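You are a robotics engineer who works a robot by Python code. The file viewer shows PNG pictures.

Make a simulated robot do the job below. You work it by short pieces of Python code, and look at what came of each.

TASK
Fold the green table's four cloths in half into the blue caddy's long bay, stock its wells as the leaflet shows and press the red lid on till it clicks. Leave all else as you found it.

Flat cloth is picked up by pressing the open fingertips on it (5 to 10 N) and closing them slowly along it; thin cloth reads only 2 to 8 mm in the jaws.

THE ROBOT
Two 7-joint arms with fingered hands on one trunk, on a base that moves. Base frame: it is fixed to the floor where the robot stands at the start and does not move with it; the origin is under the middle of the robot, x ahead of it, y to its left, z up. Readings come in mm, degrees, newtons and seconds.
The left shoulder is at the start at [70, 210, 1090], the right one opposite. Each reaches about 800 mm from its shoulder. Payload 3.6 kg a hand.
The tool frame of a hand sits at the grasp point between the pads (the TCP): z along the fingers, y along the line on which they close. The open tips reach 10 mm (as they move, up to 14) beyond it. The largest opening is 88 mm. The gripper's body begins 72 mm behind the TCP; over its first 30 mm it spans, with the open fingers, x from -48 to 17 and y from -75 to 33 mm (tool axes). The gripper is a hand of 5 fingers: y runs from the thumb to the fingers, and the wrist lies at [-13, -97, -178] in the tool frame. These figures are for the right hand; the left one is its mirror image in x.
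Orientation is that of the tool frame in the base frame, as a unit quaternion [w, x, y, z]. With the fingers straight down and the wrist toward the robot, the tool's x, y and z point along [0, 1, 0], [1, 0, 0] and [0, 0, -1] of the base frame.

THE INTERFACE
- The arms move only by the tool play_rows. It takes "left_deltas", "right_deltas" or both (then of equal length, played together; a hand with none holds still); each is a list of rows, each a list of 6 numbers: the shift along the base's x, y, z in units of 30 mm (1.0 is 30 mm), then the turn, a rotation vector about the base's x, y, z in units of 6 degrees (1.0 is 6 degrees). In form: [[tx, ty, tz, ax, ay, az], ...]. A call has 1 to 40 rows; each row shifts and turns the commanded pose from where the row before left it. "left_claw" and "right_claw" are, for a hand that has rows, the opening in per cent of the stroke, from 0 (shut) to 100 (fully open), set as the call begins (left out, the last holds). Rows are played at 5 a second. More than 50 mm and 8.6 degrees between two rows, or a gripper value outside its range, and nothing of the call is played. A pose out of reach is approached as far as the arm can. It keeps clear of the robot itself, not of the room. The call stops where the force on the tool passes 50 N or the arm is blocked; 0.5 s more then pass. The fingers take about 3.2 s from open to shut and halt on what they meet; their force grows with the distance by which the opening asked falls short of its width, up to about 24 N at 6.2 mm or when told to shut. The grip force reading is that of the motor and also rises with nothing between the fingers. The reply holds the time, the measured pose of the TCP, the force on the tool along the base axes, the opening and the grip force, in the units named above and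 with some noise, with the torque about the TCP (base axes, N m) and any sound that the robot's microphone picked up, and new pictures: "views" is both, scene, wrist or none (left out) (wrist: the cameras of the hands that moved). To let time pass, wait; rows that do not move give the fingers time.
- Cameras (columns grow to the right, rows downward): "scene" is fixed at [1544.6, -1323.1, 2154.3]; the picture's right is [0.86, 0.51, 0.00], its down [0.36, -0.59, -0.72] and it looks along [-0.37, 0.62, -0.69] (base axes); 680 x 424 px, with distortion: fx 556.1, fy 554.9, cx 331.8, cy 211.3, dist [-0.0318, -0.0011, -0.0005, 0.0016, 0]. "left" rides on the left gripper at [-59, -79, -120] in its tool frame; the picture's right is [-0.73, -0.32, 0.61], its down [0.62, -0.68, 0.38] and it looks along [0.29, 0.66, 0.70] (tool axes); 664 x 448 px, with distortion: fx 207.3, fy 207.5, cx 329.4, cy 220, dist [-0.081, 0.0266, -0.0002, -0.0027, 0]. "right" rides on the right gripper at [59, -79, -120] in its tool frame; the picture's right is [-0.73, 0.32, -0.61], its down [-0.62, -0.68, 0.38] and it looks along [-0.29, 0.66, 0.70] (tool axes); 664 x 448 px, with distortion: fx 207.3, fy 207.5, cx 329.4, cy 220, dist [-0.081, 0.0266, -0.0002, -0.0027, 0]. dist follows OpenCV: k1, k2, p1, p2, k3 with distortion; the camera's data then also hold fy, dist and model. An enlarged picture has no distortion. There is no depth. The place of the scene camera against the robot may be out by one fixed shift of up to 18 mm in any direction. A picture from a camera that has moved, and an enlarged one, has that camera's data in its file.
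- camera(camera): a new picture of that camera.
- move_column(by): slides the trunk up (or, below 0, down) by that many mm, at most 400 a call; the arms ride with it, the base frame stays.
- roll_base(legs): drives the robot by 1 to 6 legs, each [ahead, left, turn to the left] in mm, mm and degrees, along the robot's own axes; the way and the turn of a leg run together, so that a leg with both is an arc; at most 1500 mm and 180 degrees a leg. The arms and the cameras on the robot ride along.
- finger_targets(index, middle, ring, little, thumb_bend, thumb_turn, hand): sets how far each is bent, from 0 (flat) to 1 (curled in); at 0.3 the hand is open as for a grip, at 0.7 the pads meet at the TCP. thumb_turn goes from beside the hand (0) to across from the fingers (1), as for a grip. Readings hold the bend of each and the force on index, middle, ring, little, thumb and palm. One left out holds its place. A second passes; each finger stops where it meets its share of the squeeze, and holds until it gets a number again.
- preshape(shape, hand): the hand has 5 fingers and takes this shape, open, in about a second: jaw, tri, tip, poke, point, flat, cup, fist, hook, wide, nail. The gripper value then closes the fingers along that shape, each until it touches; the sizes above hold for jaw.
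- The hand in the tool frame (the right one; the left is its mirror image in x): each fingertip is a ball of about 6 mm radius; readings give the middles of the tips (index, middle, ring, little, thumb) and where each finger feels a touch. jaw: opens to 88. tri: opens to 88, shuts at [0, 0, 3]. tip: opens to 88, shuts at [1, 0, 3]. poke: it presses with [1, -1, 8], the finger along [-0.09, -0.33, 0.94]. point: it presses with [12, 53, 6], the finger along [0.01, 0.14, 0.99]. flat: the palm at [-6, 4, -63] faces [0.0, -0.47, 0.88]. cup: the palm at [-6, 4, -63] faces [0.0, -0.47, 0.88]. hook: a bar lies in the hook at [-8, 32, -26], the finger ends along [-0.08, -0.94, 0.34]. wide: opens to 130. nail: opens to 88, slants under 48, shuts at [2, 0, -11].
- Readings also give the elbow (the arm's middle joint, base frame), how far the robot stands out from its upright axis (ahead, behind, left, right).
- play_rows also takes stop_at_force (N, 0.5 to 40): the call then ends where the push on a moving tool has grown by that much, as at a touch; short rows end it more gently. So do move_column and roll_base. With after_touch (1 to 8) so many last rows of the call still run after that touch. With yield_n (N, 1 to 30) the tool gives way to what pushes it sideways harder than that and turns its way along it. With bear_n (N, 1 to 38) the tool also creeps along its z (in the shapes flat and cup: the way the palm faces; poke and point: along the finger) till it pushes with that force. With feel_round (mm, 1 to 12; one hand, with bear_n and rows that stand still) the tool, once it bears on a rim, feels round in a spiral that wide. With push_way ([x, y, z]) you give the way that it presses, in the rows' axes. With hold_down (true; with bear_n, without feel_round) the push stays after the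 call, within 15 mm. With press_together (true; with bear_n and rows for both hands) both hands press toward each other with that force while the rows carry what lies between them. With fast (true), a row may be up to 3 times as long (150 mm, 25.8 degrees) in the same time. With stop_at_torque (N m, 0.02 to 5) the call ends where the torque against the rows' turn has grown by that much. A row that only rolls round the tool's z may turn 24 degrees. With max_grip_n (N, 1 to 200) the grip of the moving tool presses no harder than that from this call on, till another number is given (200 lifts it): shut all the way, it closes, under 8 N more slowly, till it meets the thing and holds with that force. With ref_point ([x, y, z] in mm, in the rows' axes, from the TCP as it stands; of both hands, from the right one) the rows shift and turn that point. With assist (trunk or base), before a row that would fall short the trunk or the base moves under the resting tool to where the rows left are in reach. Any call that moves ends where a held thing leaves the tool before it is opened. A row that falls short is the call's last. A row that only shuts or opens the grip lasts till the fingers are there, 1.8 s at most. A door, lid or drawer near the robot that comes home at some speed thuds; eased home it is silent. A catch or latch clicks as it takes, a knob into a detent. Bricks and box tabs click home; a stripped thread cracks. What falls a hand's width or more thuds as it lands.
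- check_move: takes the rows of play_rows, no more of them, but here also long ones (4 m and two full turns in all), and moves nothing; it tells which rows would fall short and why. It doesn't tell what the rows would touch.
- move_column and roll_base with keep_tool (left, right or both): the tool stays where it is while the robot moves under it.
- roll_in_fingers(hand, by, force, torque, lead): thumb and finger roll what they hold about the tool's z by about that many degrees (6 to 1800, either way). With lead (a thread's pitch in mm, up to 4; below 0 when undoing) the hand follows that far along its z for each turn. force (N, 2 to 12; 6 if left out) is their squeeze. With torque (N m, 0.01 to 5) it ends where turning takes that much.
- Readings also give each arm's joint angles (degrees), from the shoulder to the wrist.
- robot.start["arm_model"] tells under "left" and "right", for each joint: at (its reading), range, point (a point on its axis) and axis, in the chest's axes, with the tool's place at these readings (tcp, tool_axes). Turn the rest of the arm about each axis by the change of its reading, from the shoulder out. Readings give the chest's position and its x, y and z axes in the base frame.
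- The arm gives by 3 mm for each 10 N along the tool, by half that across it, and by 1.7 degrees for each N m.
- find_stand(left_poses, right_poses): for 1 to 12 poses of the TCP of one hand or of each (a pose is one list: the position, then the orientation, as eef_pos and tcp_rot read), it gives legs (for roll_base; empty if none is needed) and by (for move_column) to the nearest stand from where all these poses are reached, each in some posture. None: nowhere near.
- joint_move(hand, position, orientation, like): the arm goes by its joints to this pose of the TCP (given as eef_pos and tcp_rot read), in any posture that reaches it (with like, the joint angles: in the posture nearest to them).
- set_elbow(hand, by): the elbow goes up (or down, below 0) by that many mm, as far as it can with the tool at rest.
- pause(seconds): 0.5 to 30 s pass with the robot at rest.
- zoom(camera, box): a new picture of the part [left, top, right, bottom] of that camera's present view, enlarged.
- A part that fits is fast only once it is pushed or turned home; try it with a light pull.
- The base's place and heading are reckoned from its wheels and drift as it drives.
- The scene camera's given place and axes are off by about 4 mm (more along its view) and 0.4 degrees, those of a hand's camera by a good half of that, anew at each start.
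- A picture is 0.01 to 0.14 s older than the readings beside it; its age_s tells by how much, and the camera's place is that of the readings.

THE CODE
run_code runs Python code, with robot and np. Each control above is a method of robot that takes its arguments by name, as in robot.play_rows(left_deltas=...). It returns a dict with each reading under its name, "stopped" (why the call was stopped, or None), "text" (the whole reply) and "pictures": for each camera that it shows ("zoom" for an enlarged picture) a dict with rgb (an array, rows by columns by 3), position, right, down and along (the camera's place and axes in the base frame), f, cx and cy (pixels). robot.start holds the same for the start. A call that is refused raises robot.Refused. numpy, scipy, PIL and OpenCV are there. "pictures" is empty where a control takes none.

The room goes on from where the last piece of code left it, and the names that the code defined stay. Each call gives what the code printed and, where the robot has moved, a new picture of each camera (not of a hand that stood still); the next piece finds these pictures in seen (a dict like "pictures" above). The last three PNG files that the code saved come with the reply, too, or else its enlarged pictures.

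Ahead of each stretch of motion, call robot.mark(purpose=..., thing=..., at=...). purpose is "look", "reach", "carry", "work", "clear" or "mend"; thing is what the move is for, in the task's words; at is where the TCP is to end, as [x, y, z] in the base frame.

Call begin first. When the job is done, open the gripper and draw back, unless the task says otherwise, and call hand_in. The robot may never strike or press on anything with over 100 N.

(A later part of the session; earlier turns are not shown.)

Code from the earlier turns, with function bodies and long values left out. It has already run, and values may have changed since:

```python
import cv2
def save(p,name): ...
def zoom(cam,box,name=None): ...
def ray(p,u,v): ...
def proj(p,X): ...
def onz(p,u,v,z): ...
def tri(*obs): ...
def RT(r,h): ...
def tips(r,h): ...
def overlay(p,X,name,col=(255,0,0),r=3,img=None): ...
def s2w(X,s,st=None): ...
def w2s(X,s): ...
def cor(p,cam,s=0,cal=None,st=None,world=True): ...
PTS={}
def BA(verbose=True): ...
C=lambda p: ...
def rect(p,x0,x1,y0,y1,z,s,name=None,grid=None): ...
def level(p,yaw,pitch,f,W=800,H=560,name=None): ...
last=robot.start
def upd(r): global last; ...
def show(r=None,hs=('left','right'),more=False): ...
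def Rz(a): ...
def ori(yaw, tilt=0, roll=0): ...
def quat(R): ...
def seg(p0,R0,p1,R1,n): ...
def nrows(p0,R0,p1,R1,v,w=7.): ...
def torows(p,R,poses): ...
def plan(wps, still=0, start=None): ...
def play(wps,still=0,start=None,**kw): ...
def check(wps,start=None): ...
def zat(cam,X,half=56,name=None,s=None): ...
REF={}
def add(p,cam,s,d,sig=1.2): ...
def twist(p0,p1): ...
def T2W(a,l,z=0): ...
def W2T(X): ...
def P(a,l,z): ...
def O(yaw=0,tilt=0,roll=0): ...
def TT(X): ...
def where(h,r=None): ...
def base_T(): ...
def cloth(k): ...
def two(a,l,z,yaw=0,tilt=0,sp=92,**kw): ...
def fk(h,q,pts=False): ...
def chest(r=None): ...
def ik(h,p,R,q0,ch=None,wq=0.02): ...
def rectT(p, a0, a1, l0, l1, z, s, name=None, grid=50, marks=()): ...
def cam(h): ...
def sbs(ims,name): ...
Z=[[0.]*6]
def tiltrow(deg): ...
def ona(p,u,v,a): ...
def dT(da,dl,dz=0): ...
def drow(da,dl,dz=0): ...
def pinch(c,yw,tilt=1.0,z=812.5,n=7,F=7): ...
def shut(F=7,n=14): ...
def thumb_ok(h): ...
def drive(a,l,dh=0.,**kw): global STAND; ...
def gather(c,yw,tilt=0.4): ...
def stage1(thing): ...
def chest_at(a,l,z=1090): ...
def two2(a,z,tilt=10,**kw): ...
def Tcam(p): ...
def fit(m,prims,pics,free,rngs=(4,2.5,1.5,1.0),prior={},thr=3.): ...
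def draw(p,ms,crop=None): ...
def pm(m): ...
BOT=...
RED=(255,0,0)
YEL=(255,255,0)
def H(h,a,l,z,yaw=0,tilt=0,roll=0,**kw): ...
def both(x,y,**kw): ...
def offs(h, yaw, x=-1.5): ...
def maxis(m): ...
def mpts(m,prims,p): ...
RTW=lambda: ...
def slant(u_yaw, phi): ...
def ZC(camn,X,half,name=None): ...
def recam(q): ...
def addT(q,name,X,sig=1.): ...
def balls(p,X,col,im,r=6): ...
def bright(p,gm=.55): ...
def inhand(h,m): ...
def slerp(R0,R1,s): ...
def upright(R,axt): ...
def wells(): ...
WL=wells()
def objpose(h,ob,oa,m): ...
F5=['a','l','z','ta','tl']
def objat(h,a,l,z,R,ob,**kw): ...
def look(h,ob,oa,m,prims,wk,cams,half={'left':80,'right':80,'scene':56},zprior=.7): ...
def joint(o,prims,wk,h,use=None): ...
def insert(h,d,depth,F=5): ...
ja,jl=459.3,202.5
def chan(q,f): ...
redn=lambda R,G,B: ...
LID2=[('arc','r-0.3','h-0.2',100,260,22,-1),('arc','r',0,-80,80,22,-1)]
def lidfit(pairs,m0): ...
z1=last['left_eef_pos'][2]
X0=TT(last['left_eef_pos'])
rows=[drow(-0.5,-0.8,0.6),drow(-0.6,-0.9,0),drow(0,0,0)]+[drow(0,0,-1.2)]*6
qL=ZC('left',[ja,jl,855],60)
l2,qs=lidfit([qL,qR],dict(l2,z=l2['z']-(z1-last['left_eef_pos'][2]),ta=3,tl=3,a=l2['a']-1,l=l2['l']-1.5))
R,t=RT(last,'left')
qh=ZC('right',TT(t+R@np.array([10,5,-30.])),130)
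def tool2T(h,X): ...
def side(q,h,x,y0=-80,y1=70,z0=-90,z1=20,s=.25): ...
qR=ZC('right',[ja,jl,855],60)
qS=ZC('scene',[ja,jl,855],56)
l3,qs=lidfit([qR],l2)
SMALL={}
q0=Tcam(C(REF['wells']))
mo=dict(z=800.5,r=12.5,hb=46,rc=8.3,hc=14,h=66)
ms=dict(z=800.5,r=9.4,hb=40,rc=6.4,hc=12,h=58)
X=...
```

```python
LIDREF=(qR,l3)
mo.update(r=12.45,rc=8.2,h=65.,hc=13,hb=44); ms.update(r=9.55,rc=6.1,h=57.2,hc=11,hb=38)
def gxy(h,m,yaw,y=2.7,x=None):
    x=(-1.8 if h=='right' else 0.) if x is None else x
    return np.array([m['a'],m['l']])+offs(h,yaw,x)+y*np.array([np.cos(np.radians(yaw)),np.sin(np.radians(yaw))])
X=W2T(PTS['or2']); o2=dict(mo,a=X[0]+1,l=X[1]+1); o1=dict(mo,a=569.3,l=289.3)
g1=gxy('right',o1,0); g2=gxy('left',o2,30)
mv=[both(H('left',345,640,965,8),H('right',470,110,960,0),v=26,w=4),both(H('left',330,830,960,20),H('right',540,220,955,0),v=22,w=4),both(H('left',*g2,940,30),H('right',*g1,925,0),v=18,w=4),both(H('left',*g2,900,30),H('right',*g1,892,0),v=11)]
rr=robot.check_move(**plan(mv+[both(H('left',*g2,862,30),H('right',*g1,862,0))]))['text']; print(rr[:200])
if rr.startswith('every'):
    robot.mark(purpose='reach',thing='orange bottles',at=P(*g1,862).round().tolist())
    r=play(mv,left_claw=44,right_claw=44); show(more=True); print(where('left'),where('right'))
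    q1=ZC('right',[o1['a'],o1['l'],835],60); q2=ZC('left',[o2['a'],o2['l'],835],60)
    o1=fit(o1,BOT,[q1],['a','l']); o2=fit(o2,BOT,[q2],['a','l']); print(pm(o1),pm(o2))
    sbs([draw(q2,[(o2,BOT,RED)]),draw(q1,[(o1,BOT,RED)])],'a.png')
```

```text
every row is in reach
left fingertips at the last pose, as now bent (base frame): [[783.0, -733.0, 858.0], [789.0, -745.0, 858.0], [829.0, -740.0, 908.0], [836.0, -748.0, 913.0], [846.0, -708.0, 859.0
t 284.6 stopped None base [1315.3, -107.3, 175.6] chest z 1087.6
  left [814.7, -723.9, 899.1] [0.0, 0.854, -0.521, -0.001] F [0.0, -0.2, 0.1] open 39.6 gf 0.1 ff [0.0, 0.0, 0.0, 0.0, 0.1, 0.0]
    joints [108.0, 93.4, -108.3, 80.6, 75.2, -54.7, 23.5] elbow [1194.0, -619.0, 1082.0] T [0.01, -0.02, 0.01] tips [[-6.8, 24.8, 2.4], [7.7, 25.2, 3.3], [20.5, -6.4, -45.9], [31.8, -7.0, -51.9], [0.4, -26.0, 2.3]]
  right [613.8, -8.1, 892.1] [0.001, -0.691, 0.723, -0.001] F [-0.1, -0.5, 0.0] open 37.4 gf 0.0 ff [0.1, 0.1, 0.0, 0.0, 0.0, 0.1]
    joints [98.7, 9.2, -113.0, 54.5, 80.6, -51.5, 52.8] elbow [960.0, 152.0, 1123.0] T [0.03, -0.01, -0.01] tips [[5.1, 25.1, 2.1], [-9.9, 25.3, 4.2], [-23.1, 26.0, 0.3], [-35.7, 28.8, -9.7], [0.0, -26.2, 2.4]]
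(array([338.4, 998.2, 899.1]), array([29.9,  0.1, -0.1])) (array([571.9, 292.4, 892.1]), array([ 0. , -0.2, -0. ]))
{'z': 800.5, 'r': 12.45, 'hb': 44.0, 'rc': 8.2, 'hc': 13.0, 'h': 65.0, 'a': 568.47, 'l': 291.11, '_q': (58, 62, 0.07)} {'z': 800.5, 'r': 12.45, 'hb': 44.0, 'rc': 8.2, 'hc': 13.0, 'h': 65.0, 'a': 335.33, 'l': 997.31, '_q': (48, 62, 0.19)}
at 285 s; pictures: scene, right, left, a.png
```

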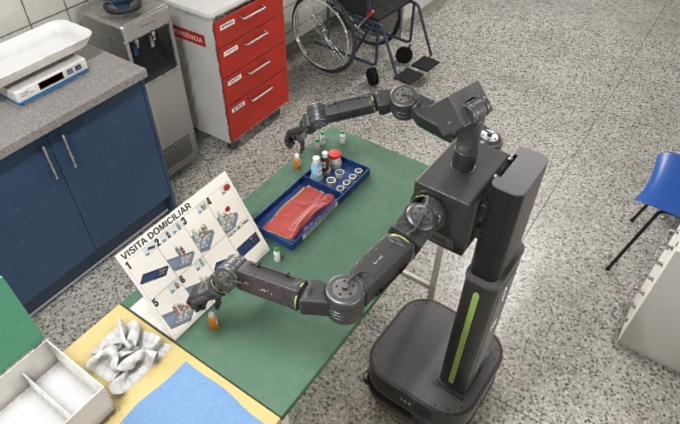

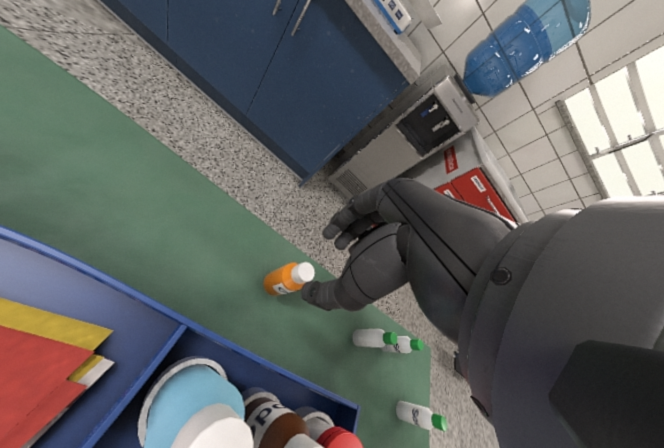

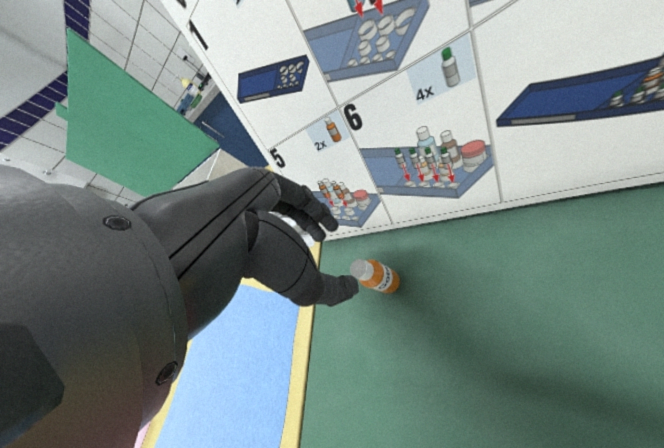

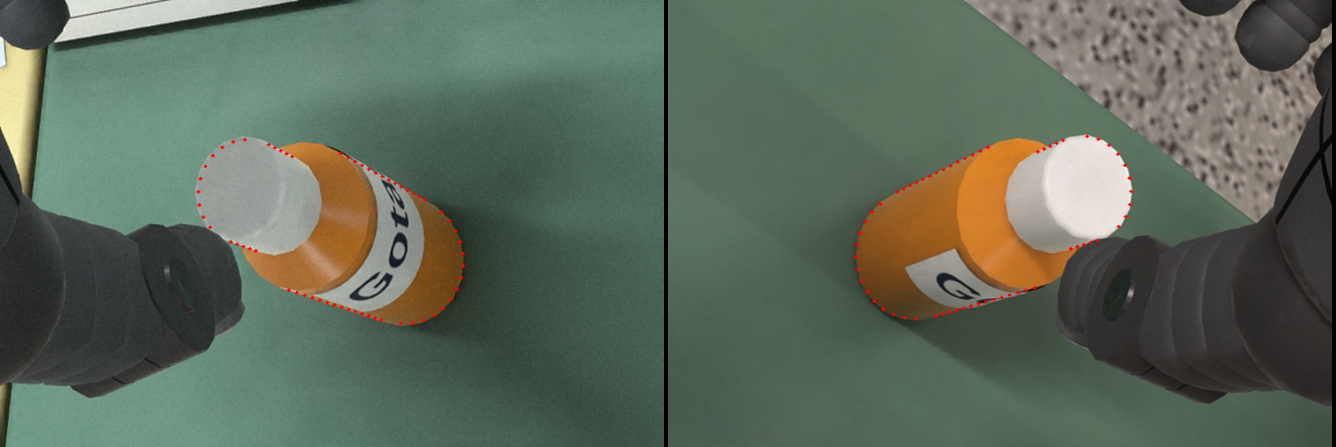

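```python
g1=gxy('right',o1,0,2.5); g2=gxy('left',o2,30,2.5)
r=play([both(H('left',*g2,878,30),H('right',*g1,876,0),v=9),both(H('left',*g2,861.5,30),H('right',*g1,861.5,0),v=6)]); print(where('left'),g2,where('right'),g1)
r=upd(robot.play_rows(left_deltas=Z*7,right_deltas=Z*7,left_claw=0,right_claw=0,max_grip_n=11)); show(more=True)
q1=ZC('right',[o1['a'],o1['l'],835],70); q2=ZC('left',[o2['a'],o2['l'],835],70)
o1=fit(dict(o1,ta=0,tl=0),BOT,[q1],['a','l','ta','tl']); o2=fit(dict(o2,ta=0,tl=0),BOT,[q2],['a','l','ta','tl']); print(pm(o1),pm(o2))
sbs([draw(q2,[(o2,BOT,RED)]),draw(q1,[(o1,BOT,RED)])],'a.png')
```

```text
(array([337.6, 998.7, 861.6]), array([29.7, -0.1, -0.1])) [337.5 998.6] (array([571. , 293. , 861.3]), array([ 0. , -0.2, -0. ])) [571.  292.9]
t 289.3 stopped None base [1315.3, -107.3, 175.6] chest z 1087.6
  left [815.6, -724.4, 861.8] [-0.001, 0.853, -0.522, 0.0] F [0.3, 0.3, 0.5] open 7.6 gf 10.9 ff [5.7, 5.7, 0.0, 0.1, 9.7, 0.0]
    joints [103.7, 92.9, -111.3, 79.9, 75.6, -47.7, 25.4] elbow [1192.0, -619.0, 1080.0] T [-0.06, 0.02, 0.03] tips [[-8.3, 8.3, 3.8], [6.6, 6.4, 2.7], [21.5, -4.9, -54.0], [31.3, -5.5, -58.8], [-1.2, -13.1, 2.1]]
  right [615.0, -8.5, 861.6] [0.001, -0.69, 0.724, -0.001] F [-0.1, -0.2, 0.5] open 7.6 gf 7.7 ff [3.3, 3.1, 0.0, 0.0, 6.6, 0.0]
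    joints [95.7, 8.9, -113.6, 54.2, 77.8, -49.3, 54.8] elbow [958.0, 151.0, 1107.0] T [0.01, 0.0, 0.01] tips [[6.9, 10.4, 4.0], [-10.3, 11.6, 3.3], [-22.7, 5.0, -0.8], [-36.4, 5.5, -10.2], [-0.4, -11.2, 2.3]]
{'z': 800.5, 'r': 12.45, 'hb': 44.0, 'rc': 8.2, 'hc': 13.0, 'h': 65.0, 'a': 568.99, 'l': 291.33, '_q': (54, 60, 0.04), 'ta': 2.66, 'tl': -1.06} {'z': 800.5, 'r': 12.45, 'hb': 44.0, 'rc': 8.2, 'hc': 13.0, 'h': 65.0, 'a': 336.11, 'l': 998.12, '_q': (48, 56, 0.1), 'ta': 2.37, 'tl': 0.48}
at 289 s; pictures: scene, right, left, a.png
```

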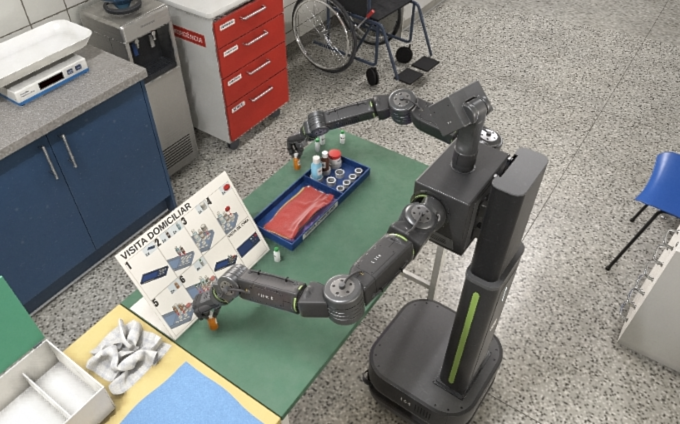

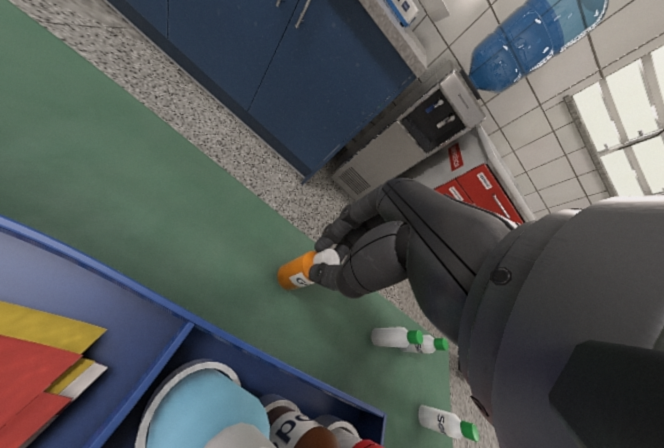

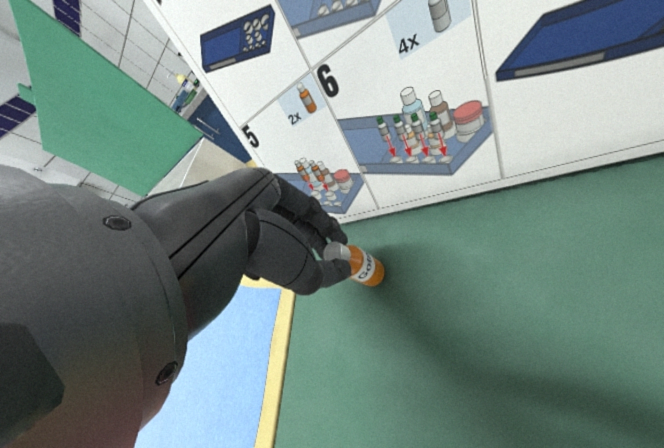

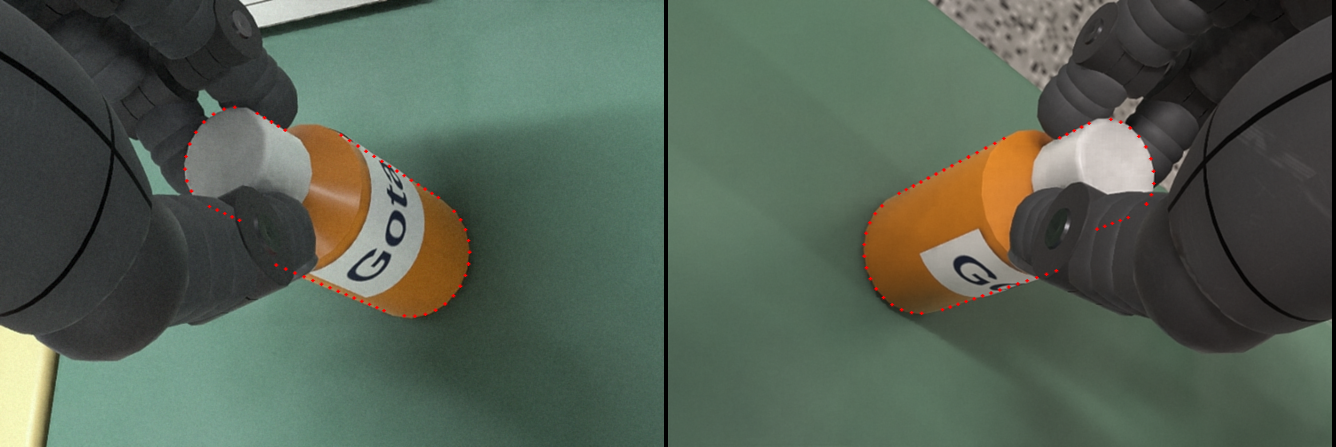

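```python
obR,oaR=inhand('right',o1); obL,oaL=inhand('left',o2)
UR=upright(RT(last,'right')[0],oaR); UL=upright(RT(last,'left')[0],oaL)   # yaw 0 and yaw 30
wa,wl=WL['orA']['a']-.3,WL['orA']['l']
mv=[both(objat('right',569,291,835,UR,obR),objat('left',334,995,835,UL,obL),v=12),
    both(objat('right',563,275,900,UR,obR),objat('left',328,965,885,Rz(-3)@UL,obL),v=18),
    both(objat('right',505,232,932,Rz(-6)@UR,obR),objat('left',326,860,905,Rz(-10)@UL,obL),v=20),
    both(objat('right',420,232,930,Rz(-15)@UR,obR),objat('left',335,720,905,Rz(-22)@UL,obL),v=24),
    both(objat('right',wa-5,wl-2,890,Rz(-15)@UR,obR),objat('left',350,610,900,Rz(-30)@UL,obL),v=26),
    both(objat('right',wa,wl,833,Rz(-15)@UR,obR),objat('left',370,540,890,Rz(-35)@UL,obL),v=14)]
rr=robot.check_move(**plan(mv))['text']; print(rr[:200])
if rr.startswith('every'):
    robot.mark(purpose='carry',thing='orange bottles',at=objat('right',wa,wl,808,Rz(-15)@UR,obR)['right'][0].round().tolist())
    r=play(mv); show(more=True)
    o=look('right',obR,oaR,o1,BOT,'orA',['right','left','scene'],half={'left':60,'right':65,'scene':56})
```

```text
every row is in reach
left fingertips at the last pose, as now bent (base frame): [[799.0, -257.0, 947.0], [798.0, -272.0, 948.0], [810.0, -288.0, 1004.0], [809.0, -298.0, 1009.0], [819.0, -266.0, 948
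t 296.6 stopped None base [1315.3, -107.3, 175.6] chest z 1087.6
  left [805.7, -266.1, 950.6] [-0.005, -0.657, 0.754, 0.018] F [-0.3, -0.1, 0.1] open 8.6 gf 11.3 ff [6.7, 5.0, 0.1, 0.1, 10.4, 0.0]
    joints [107.3, 61.1, -102.0, 126.0, 63.2, -69.4, 68.0] elbow [1043.0, -554.0, 1133.0] T [-0.02, -0.08, -0.01] tips [[-8.0, 7.8, 3.0], [8.5, 6.0, 2.8], [20.9, -4.3, -54.9], [31.4, -4.1, -58.9], [-0.2, -14.0, 1.4]]
  right [780.9, 30.0, 893.8] [-0.008, -0.591, 0.806, 0.026] F [0.2, 0.3, 0.2] open 7.9 gf 8.2 ff [4.5, 4.6, 0.0, 0.0, 7.2, 0.1]
    joints [116.0, 26.3, -124.8, 110.8, 61.6, -67.4, 105.8] elbow [1008.0, 241.0, 1198.0] T [-0.04, 0.01, 0.04] tips [[4.8, 8.8, 3.2], [-9.4, 10.6, 2.9], [-22.7, 5.0, -0.8], [-36.4, 5.5, -10.2], [0.4, -11.8, 3.4]]
right obj [408.27, 245.29, 835.71, -3.31, 0.87] (54, 59, 0.07) well 408.21 244.31 (48, 49, 0.07) well-obj -0.06 -0.98
left obj [409.31, 245.61, 835.41, -3.1, 0.07] (41, 46, 0.05) well 409.13 244.34 (50, 50, 0.08) well-obj -0.17 -1.27
scene obj [408.64, 242.42, 832.75, -2.53, -0.02] (52, 56, 0.13) well 407.22 243.73 (50, 55, 0.15) well-obj -1.42 1.31
at 297 s; pictures: scene, right, left, a.png, b.png
```

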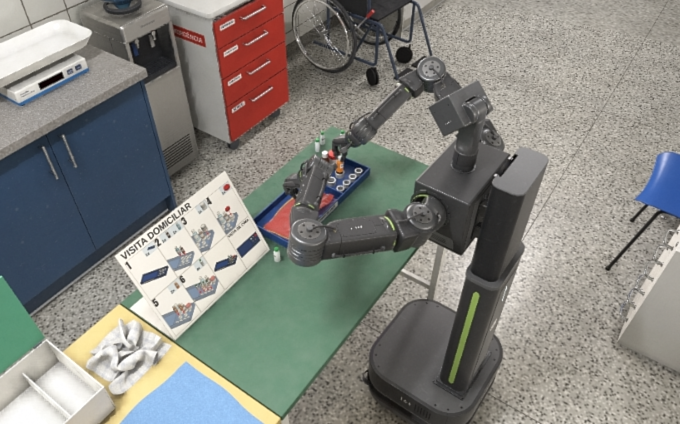

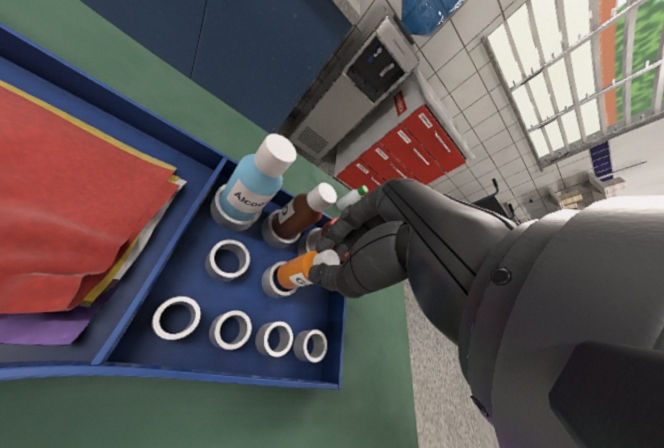

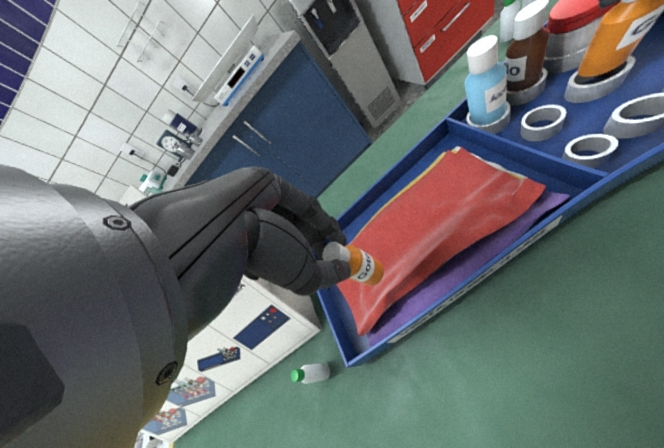

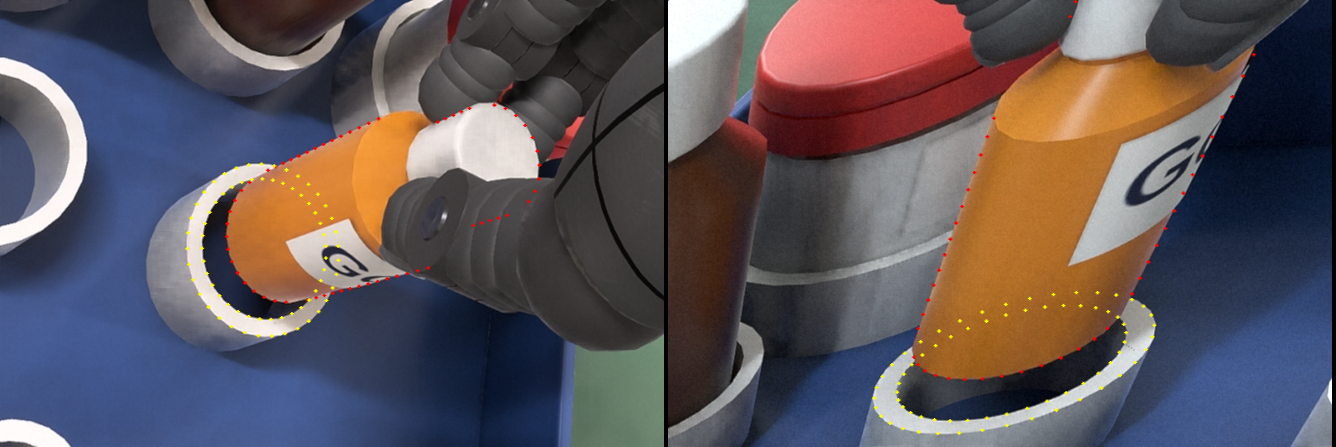

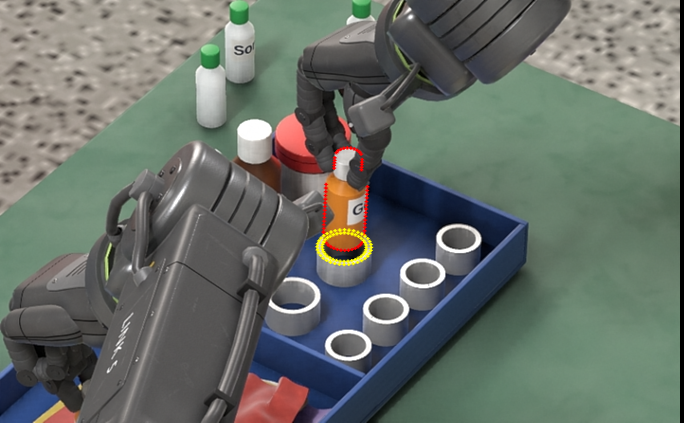

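```python
def settle(h,mj,wk,z=830.5):
    ob,oa=inhand(h,mj); R=upright(RT(last,h)[0],oa)
    return ob,oa,R,objat(h,WL[wk]['a'],WL[wk]['l'],z,R,ob,n=3)
def seat(h,mj,wk,F=3.5,zend=805.5):
    ob,oa,R,w=settle(h,mj,wk); z0=last[h+'_eef_pos'][2]
    r=play([w,objat(h,WL[wk]['a'],WL[wk]['l'],zend,R,ob,v=4.5)],stop_at_force=F); show(hs=[h],more=True)
    m=objpose(h,ob,oa,mj); print('foot now at',round(m['a'],1),round(m['l'],1),round(m['z'],1)); return m
mj,d,qs=joint(o,BOT,'orA','right')
m=seat('right',mj,'orA')
sbs([ZC('right',[408,244,840],65)['rgb'],ZC('left',[408,244,840],65)['rgb']],'a.png')
```

```text
joint [408.41, 244.8, 835.02, -3.1, 0.39] (144, 155, 0.11) well-obj [-0.32, -0.79]
t 299.1 stopped stopped in row 9 (right hand): the force on the tool changed by as much as was asked; the commanded pose now lies on the row's line, as far along as the tool got base [1315.3, -107.3, 175.5] chest z 1087.6
  right [777.7, 30.7, 869.3] [0.011, -0.591, 0.806, 0.005] F [0.9, 0.1, 0.0] open 6.8 gf 9.1 ff [4.9, 5.2, 0.0, 0.0, 8.6, 0.0]
    joints [112.4, 25.8, -124.7, 107.5, 62.7, -65.8, 103.4] elbow [1000.0, 239.0, 1182.0] T [0.0, 0.19, 0.03] tips [[4.8, 8.8, 3.2], [-9.2, 10.0, 3.6], [-22.7, 5.0, -0.8], [-36.4, 5.5, -10.2], [0.9, -10.4, 2.6]]
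foot now at 408.3 244.8 810.5
at 299 s; pictures: scene, right, a.png
```

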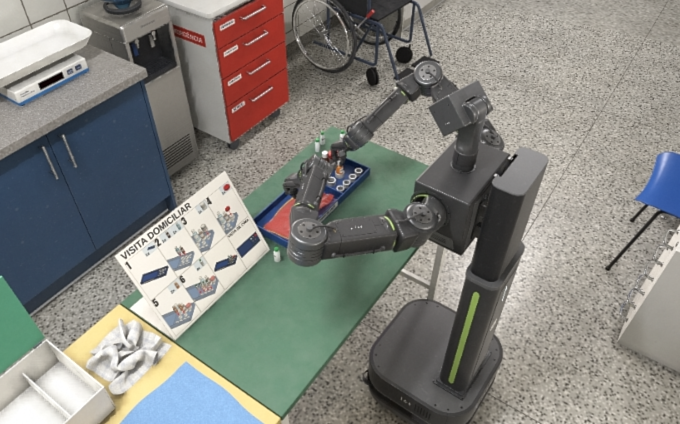

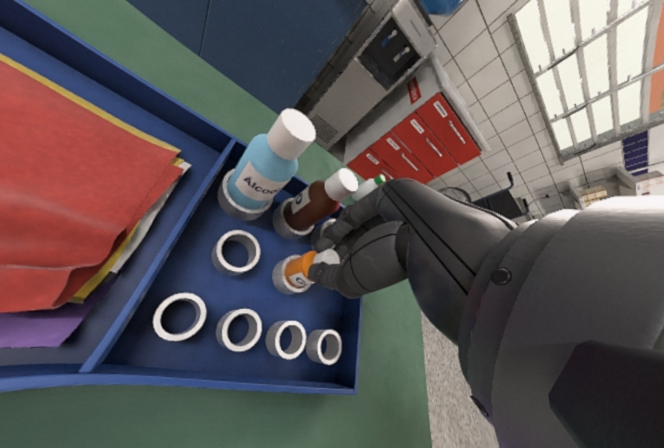

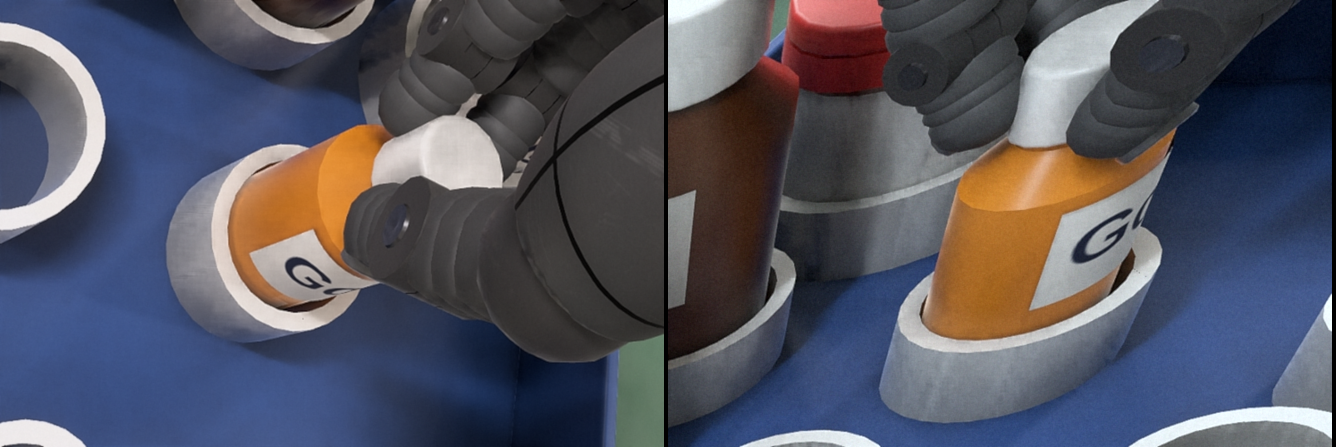

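```python
def letgo(h,pct=22,back=1.5):
    R,t=RT(last,h); y=R[:,1].copy(); y[2]=0
    return play([{h:(t-y*back+[0,0,.8],R),'n':3}],**{h+'_claw':pct})
robot.mark(purpose='clear',thing='orange bottle',at=P(408,244,930).round().tolist())
r=letgo('right'); show(hs=['right']); X,_=where('right')
r=play([H('right',X[0]-1,X[1],892,-15,v=10),H('right',X[0]-6,X[1]-8,928,-13,v=18)])
sal={k:dict(ms,a=SMALL[k][1]['a'],l=SMALL[k][1]['l']) for k in('salA','salB','salC')}
gB=gxy('right',sal['salB'],0,1.5)
qq=ZC('left',[370,540,915],70); m=objpose('left',obL,oaL,o2); o2=fit(m,BOT,[qq],F5,(3,2,1.3,.9),prior={'z':.5}); print(pm(m),pm(o2))
obL,oaL=inhand('left',o2); UL=Rz(-25)@upright(RT(last,'left')[0],oaL)
wa,wl=WL['orB']['a']-.3,WL['orB']['l']+.5
mv=[both(H('right',470,130,935,-6),objat('left',375,460,893,Rz(15)@UL,obL),v=28),both(H('right',570,113,920,0),objat('left',393,335,893,UL,obL),v=28,w=5),both(H('right',*gB,895,0),objat('left',wa-3,wl+1,875,UL,obL),v=18),both(H('right',*gB,882,0),objat('left',wa,wl,832,UL,obL),v=12)]
rr=robot.check_move(**plan(mv))['text']; print(rr[:200])
if rr.startswith('every'):
    robot.mark(purpose='carry',thing='orange bottle',at=objat('left',wa,wl,808,UL,obL)['left'][0].round().tolist())
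    r=play(mv,right_claw=38); show(more=True); print(where('left'))
    o=look('left',obL,oaL,dict(o2),BOT,'orB',['left','scene'],half={'left':65,'right':65,'scene':56},zprior=3)
```

```text
t 300.7 stopped None base [1315.3, -107.3, 175.6] chest z 1087.6
  right [779.1, 30.4, 869.6] [0.011, -0.591, 0.806, 0.006] F [0.7, 0.6, -0.2] open 19.8 gf 0.0 ff [0.0, 0.1, 0.1, 0.0, 0.0, 0.1]
{'z': 889.59, 'r': 12.45, 'hb': 44.0, 'rc': 8.2, 'hc': 13.0, 'h': 65.0, 'a': 369.5, 'l': 540.15, '_q': (48, 56, 0.1), 'ta': 0.28, 'tl': 0.08} {'z': 889.54, 'r': 12.45, 'hb': 44.0, 'rc': 8.2, 'hc': 13.0, 'h': 65.0, 'a': 369.26, 'l': 541.06, '_q': (49, 58, 0.11), 'ta': -0.15, 'tl': 0.53}
every row is in reach
left fingertips at the last pose, as now bent (base frame): [[775.0, -12.0, 890.0], [769.0, -25.0, 890.0], [772.0, -43.0, 948.0], [766.0, -51.0, 952.0], [790.0, -30.0, 891.0]]
ri
t 307.2 stopped None base [1315.3, -107.3, 175.6] chest z 1088.0
  left [778.5, -22.1, 893.4] [-0.002, -0.478, 0.878, 0.015] F [-0.4, 0.4, -0.2] open 8.6 gf 10.8 ff [8.2, 5.9, 0.0, 0.1, 10.2, 0.0]
    joints [96.2, 20.7, -100.7, 99.3, 60.7, -57.6, 62.0] elbow [928.0, -372.0, 1115.0] T [-0.06, -0.04, 0.02] tips [[-5.6, 9.3, 3.5], [7.9, 7.3, 3.0], [20.9, -4.3, -54.9], [31.4, -4.1, -58.9], [0.5, -12.8, 1.5]]
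  right [611.2, 170.4, 882.0] [-0.003, -0.691, 0.723, -0.002] F [0.5, -0.8, 0.8] open 33.8 gf 0.0 ff [0.0, 0.1, 0.0, 0.0, 0.1, 0.1]
    joints [99.4, 27.9, -117.1, 56.2, 90.7, -42.7, 32.5] elbow [991.0, 248.0, 1121.0] T [0.08, 0.03, -0.03] tips [[4.6, 23.3, 3.0], [-9.7, 22.9, 2.8], [-24.1, 23.2, -0.4], [-35.4, 24.5, -10.3], [-0.2, -22.7, 1.7]]
(array([406.7, 298.8, 893.4]), array([-30.3,   1.6,  -0.6]))
left obj [404.17, 299.26, 834.39, 0.8, -0.02] (56, 60, 0.06) well 408.4 297.74 (47, 52, 0.07) well-obj 4.23 -1.52
scene obj [403.95, 299.96, 832.06, 3.5, -3.33] (46, 58, 0.15) well 407.61 297.23 (34, 51, 0.28) well-obj 3.66 -2.73
at 307 s; pictures: scene, right, left, a.png
```

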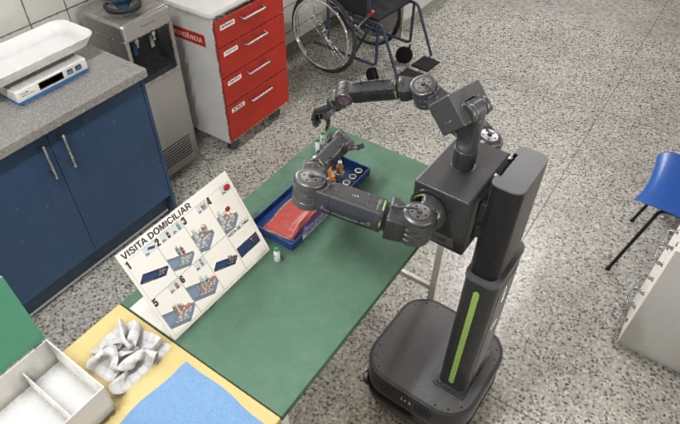

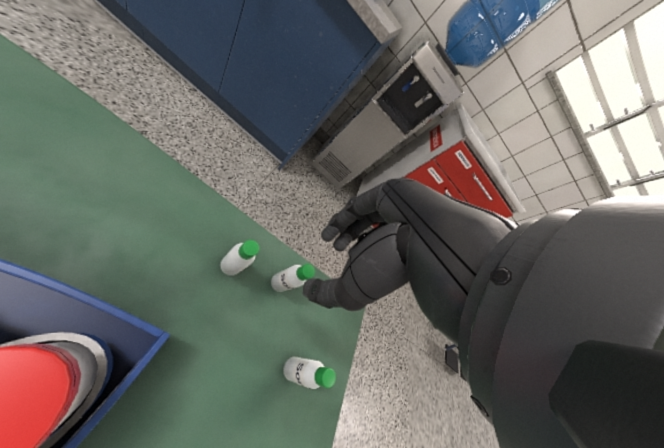

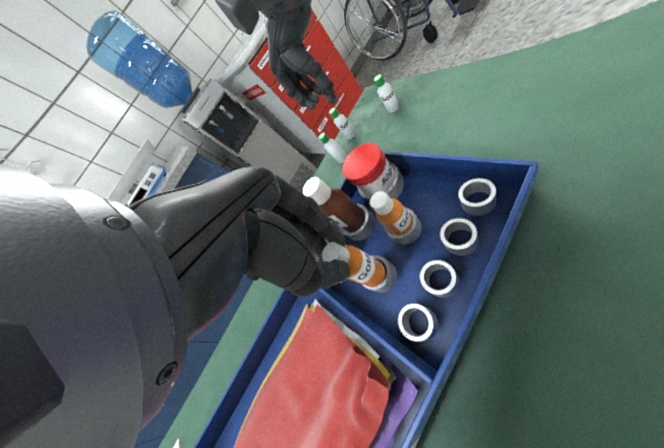

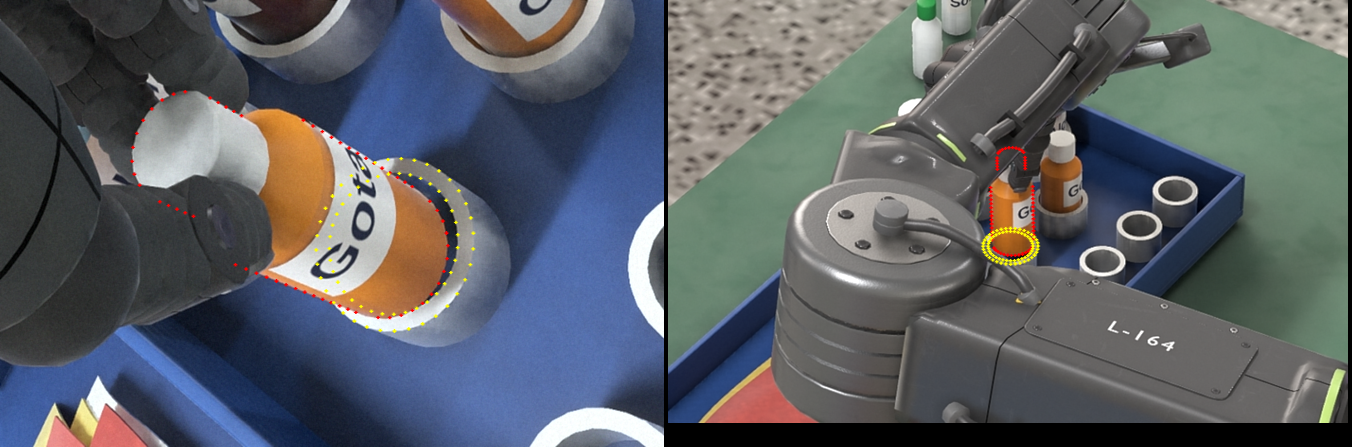

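```python
import inspect
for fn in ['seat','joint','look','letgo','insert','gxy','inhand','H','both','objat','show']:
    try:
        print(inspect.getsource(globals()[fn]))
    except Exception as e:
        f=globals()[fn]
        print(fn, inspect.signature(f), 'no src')
mj,d,qs=joint(o,BOT,'orB','left',['left'])
print(mj,d)
print(where('left'),where('right'))
print(sal, ms)
```

```text
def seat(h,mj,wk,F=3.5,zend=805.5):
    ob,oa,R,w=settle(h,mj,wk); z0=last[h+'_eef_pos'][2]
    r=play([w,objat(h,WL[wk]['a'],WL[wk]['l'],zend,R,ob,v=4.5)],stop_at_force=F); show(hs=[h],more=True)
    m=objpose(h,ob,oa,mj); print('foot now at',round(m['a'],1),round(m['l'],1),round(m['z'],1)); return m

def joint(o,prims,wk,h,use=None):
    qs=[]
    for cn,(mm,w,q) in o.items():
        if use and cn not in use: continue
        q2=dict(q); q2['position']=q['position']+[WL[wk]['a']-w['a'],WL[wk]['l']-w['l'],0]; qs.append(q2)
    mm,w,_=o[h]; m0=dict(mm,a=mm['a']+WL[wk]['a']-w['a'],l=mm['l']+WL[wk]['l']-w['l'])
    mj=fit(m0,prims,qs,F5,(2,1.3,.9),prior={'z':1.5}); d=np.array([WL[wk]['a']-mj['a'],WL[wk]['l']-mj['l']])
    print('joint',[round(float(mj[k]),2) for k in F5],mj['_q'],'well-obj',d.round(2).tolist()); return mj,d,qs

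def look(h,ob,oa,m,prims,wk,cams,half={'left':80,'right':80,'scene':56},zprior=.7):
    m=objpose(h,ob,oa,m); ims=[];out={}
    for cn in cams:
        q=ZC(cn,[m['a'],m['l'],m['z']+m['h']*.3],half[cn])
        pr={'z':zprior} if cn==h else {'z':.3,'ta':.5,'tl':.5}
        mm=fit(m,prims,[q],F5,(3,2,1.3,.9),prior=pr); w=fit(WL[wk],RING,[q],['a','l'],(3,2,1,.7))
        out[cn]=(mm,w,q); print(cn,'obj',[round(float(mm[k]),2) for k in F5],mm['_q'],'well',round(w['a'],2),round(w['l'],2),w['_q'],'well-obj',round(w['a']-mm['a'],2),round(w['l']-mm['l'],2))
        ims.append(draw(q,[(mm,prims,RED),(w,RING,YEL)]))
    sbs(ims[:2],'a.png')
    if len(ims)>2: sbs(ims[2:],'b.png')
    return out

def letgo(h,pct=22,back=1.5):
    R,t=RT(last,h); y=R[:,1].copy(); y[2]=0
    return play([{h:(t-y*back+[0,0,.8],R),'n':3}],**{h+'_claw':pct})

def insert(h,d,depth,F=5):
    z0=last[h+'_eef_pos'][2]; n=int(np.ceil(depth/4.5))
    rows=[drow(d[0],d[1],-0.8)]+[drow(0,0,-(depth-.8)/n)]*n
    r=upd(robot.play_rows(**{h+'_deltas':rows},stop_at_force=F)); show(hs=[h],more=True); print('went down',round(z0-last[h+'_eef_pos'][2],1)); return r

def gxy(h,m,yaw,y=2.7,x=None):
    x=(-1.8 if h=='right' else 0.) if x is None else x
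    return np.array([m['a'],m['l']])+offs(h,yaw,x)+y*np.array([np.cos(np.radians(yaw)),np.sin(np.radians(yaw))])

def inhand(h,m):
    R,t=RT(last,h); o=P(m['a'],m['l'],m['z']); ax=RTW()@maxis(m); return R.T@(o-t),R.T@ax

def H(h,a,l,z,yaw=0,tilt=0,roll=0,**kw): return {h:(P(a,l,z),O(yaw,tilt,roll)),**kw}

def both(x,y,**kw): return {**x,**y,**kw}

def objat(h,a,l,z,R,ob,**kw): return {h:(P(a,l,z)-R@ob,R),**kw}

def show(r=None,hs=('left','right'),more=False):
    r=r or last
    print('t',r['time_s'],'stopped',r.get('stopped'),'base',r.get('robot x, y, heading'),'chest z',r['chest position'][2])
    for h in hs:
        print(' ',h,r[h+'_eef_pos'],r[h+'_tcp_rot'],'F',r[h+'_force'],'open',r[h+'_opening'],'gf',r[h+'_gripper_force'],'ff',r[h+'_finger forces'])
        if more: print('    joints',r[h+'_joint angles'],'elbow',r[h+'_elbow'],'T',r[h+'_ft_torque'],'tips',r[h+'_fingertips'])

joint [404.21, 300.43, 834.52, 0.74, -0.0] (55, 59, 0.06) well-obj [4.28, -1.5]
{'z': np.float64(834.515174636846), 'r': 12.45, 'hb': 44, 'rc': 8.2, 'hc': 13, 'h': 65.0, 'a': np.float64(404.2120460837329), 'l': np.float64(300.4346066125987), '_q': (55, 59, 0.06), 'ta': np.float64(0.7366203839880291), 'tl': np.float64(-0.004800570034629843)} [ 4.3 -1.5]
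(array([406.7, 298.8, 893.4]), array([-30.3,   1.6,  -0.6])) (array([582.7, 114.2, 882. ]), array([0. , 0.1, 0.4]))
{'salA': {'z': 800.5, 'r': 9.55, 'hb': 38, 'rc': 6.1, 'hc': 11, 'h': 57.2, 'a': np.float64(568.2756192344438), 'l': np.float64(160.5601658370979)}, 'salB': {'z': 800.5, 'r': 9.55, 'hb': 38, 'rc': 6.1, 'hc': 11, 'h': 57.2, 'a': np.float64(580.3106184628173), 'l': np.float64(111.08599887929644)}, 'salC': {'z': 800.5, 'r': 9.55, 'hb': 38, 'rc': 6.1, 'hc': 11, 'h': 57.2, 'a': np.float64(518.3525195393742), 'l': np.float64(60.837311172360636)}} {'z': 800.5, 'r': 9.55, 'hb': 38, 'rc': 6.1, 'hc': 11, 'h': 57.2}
at 307 s; pictures: none, as the robot has not moved
```

```python
robot.mark(purpose='carry',thing='orange bottle',at=P(411,297.3,869).tolist())
m=seat('left',mj,'orB')
print(where('left'))
q=ZC('scene',[408,280,840],90); q2=ZC('left',[408,299,840],80)
sbs([q['rgb'] if 'rgb' in q else q, q2['rgb']],'a.png')
```

```text
t 309.7 stopped stopped in row 9 (left hand): the force on the tool changed by as much as was asked; the commanded pose now lies on the row's line, as far along as the tool got base [1315.3, -107.3, 175.6] chest z 1087.2
  left [774.6, -19.5, 869.4] [-0.01, -0.478, 0.878, 0.018] F [0.0, 0.1, 1.1] open 8.3 gf 10.9 ff [8.1, 6.1, 0.0, 0.0, 10.1, 0.0]
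    joints [94.4, 19.6, -102.9, 98.1, 56.8, -55.7, 64.0] elbow [926.0, -366.0, 1104.0] T [-0.07, -0.02, 0.03] tips [[-6.2, 8.1, 4.2], [7.8, 6.1, 3.1], [20.9, -4.3, -54.9], [31.4, -4.1, -58.9], [1.3, -14.2, 2.2]]
foot now at 409.2 298.2 810.5
(array([410.7, 296.4, 869.4]), array([-30.2,   2.4,   0. ]))
at 310 s; pictures: scene, left, a.png
```

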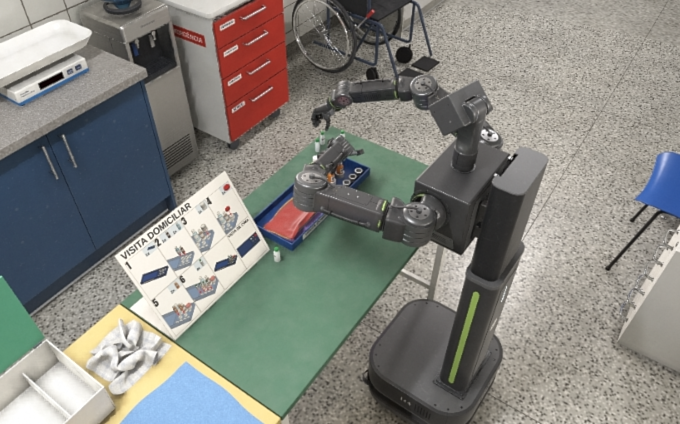

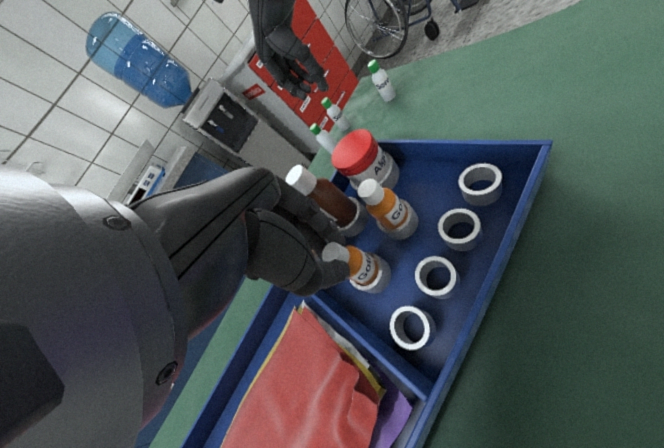

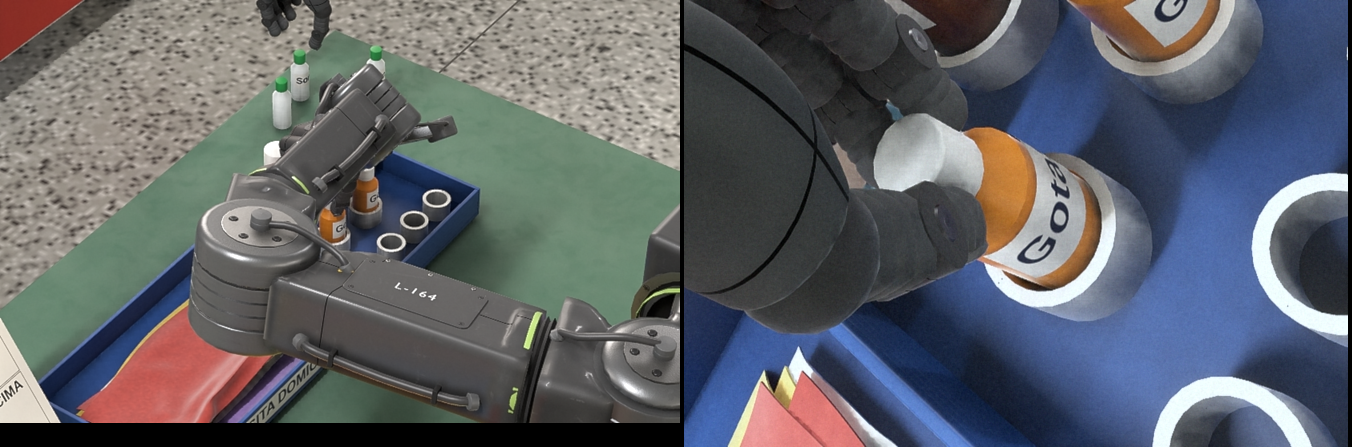

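```python
qB=ZC('right',[sal['salB']['a'],sal['salB']['l'],830],60)
mB=fit(sal['salB'],BOT,[qB],['a','l']); print('B',mB)
print(W2T(PTS['salD']))
t=W2T(PTS['salD'])
qD=ZC('scene',[t[0],t[1],830],40)
mD=fit(dict(ms,a=float(t[0]),l=float(t[1])),BOT,[qD],['a','l'],(5,3,2,1)); print('D',mD)
sbs([draw(qB,[(mB,BOT,RED)]),draw(qD,[(mD,BOT,RED)])],'a.png')
```

```text
B {'z': 800.5, 'r': 9.55, 'hb': 38, 'rc': 6.1, 'hc': 11, 'h': 57.2, 'a': np.float64(579.9241928691434), 'l': np.float64(112.16241981310327), '_q': (62, 62, 0.06)}
[343.4 693.4 858.3]
D {'z': 800.5, 'r': 9.55, 'hb': 38, 'rc': 6.1, 'hc': 11, 'h': 57.2, 'a': np.float64(344.2088380804254), 'l': np.float64(693.2466014542731), '_q': (62, 62, 0.07)}
at 310 s; pictures: a.png
```

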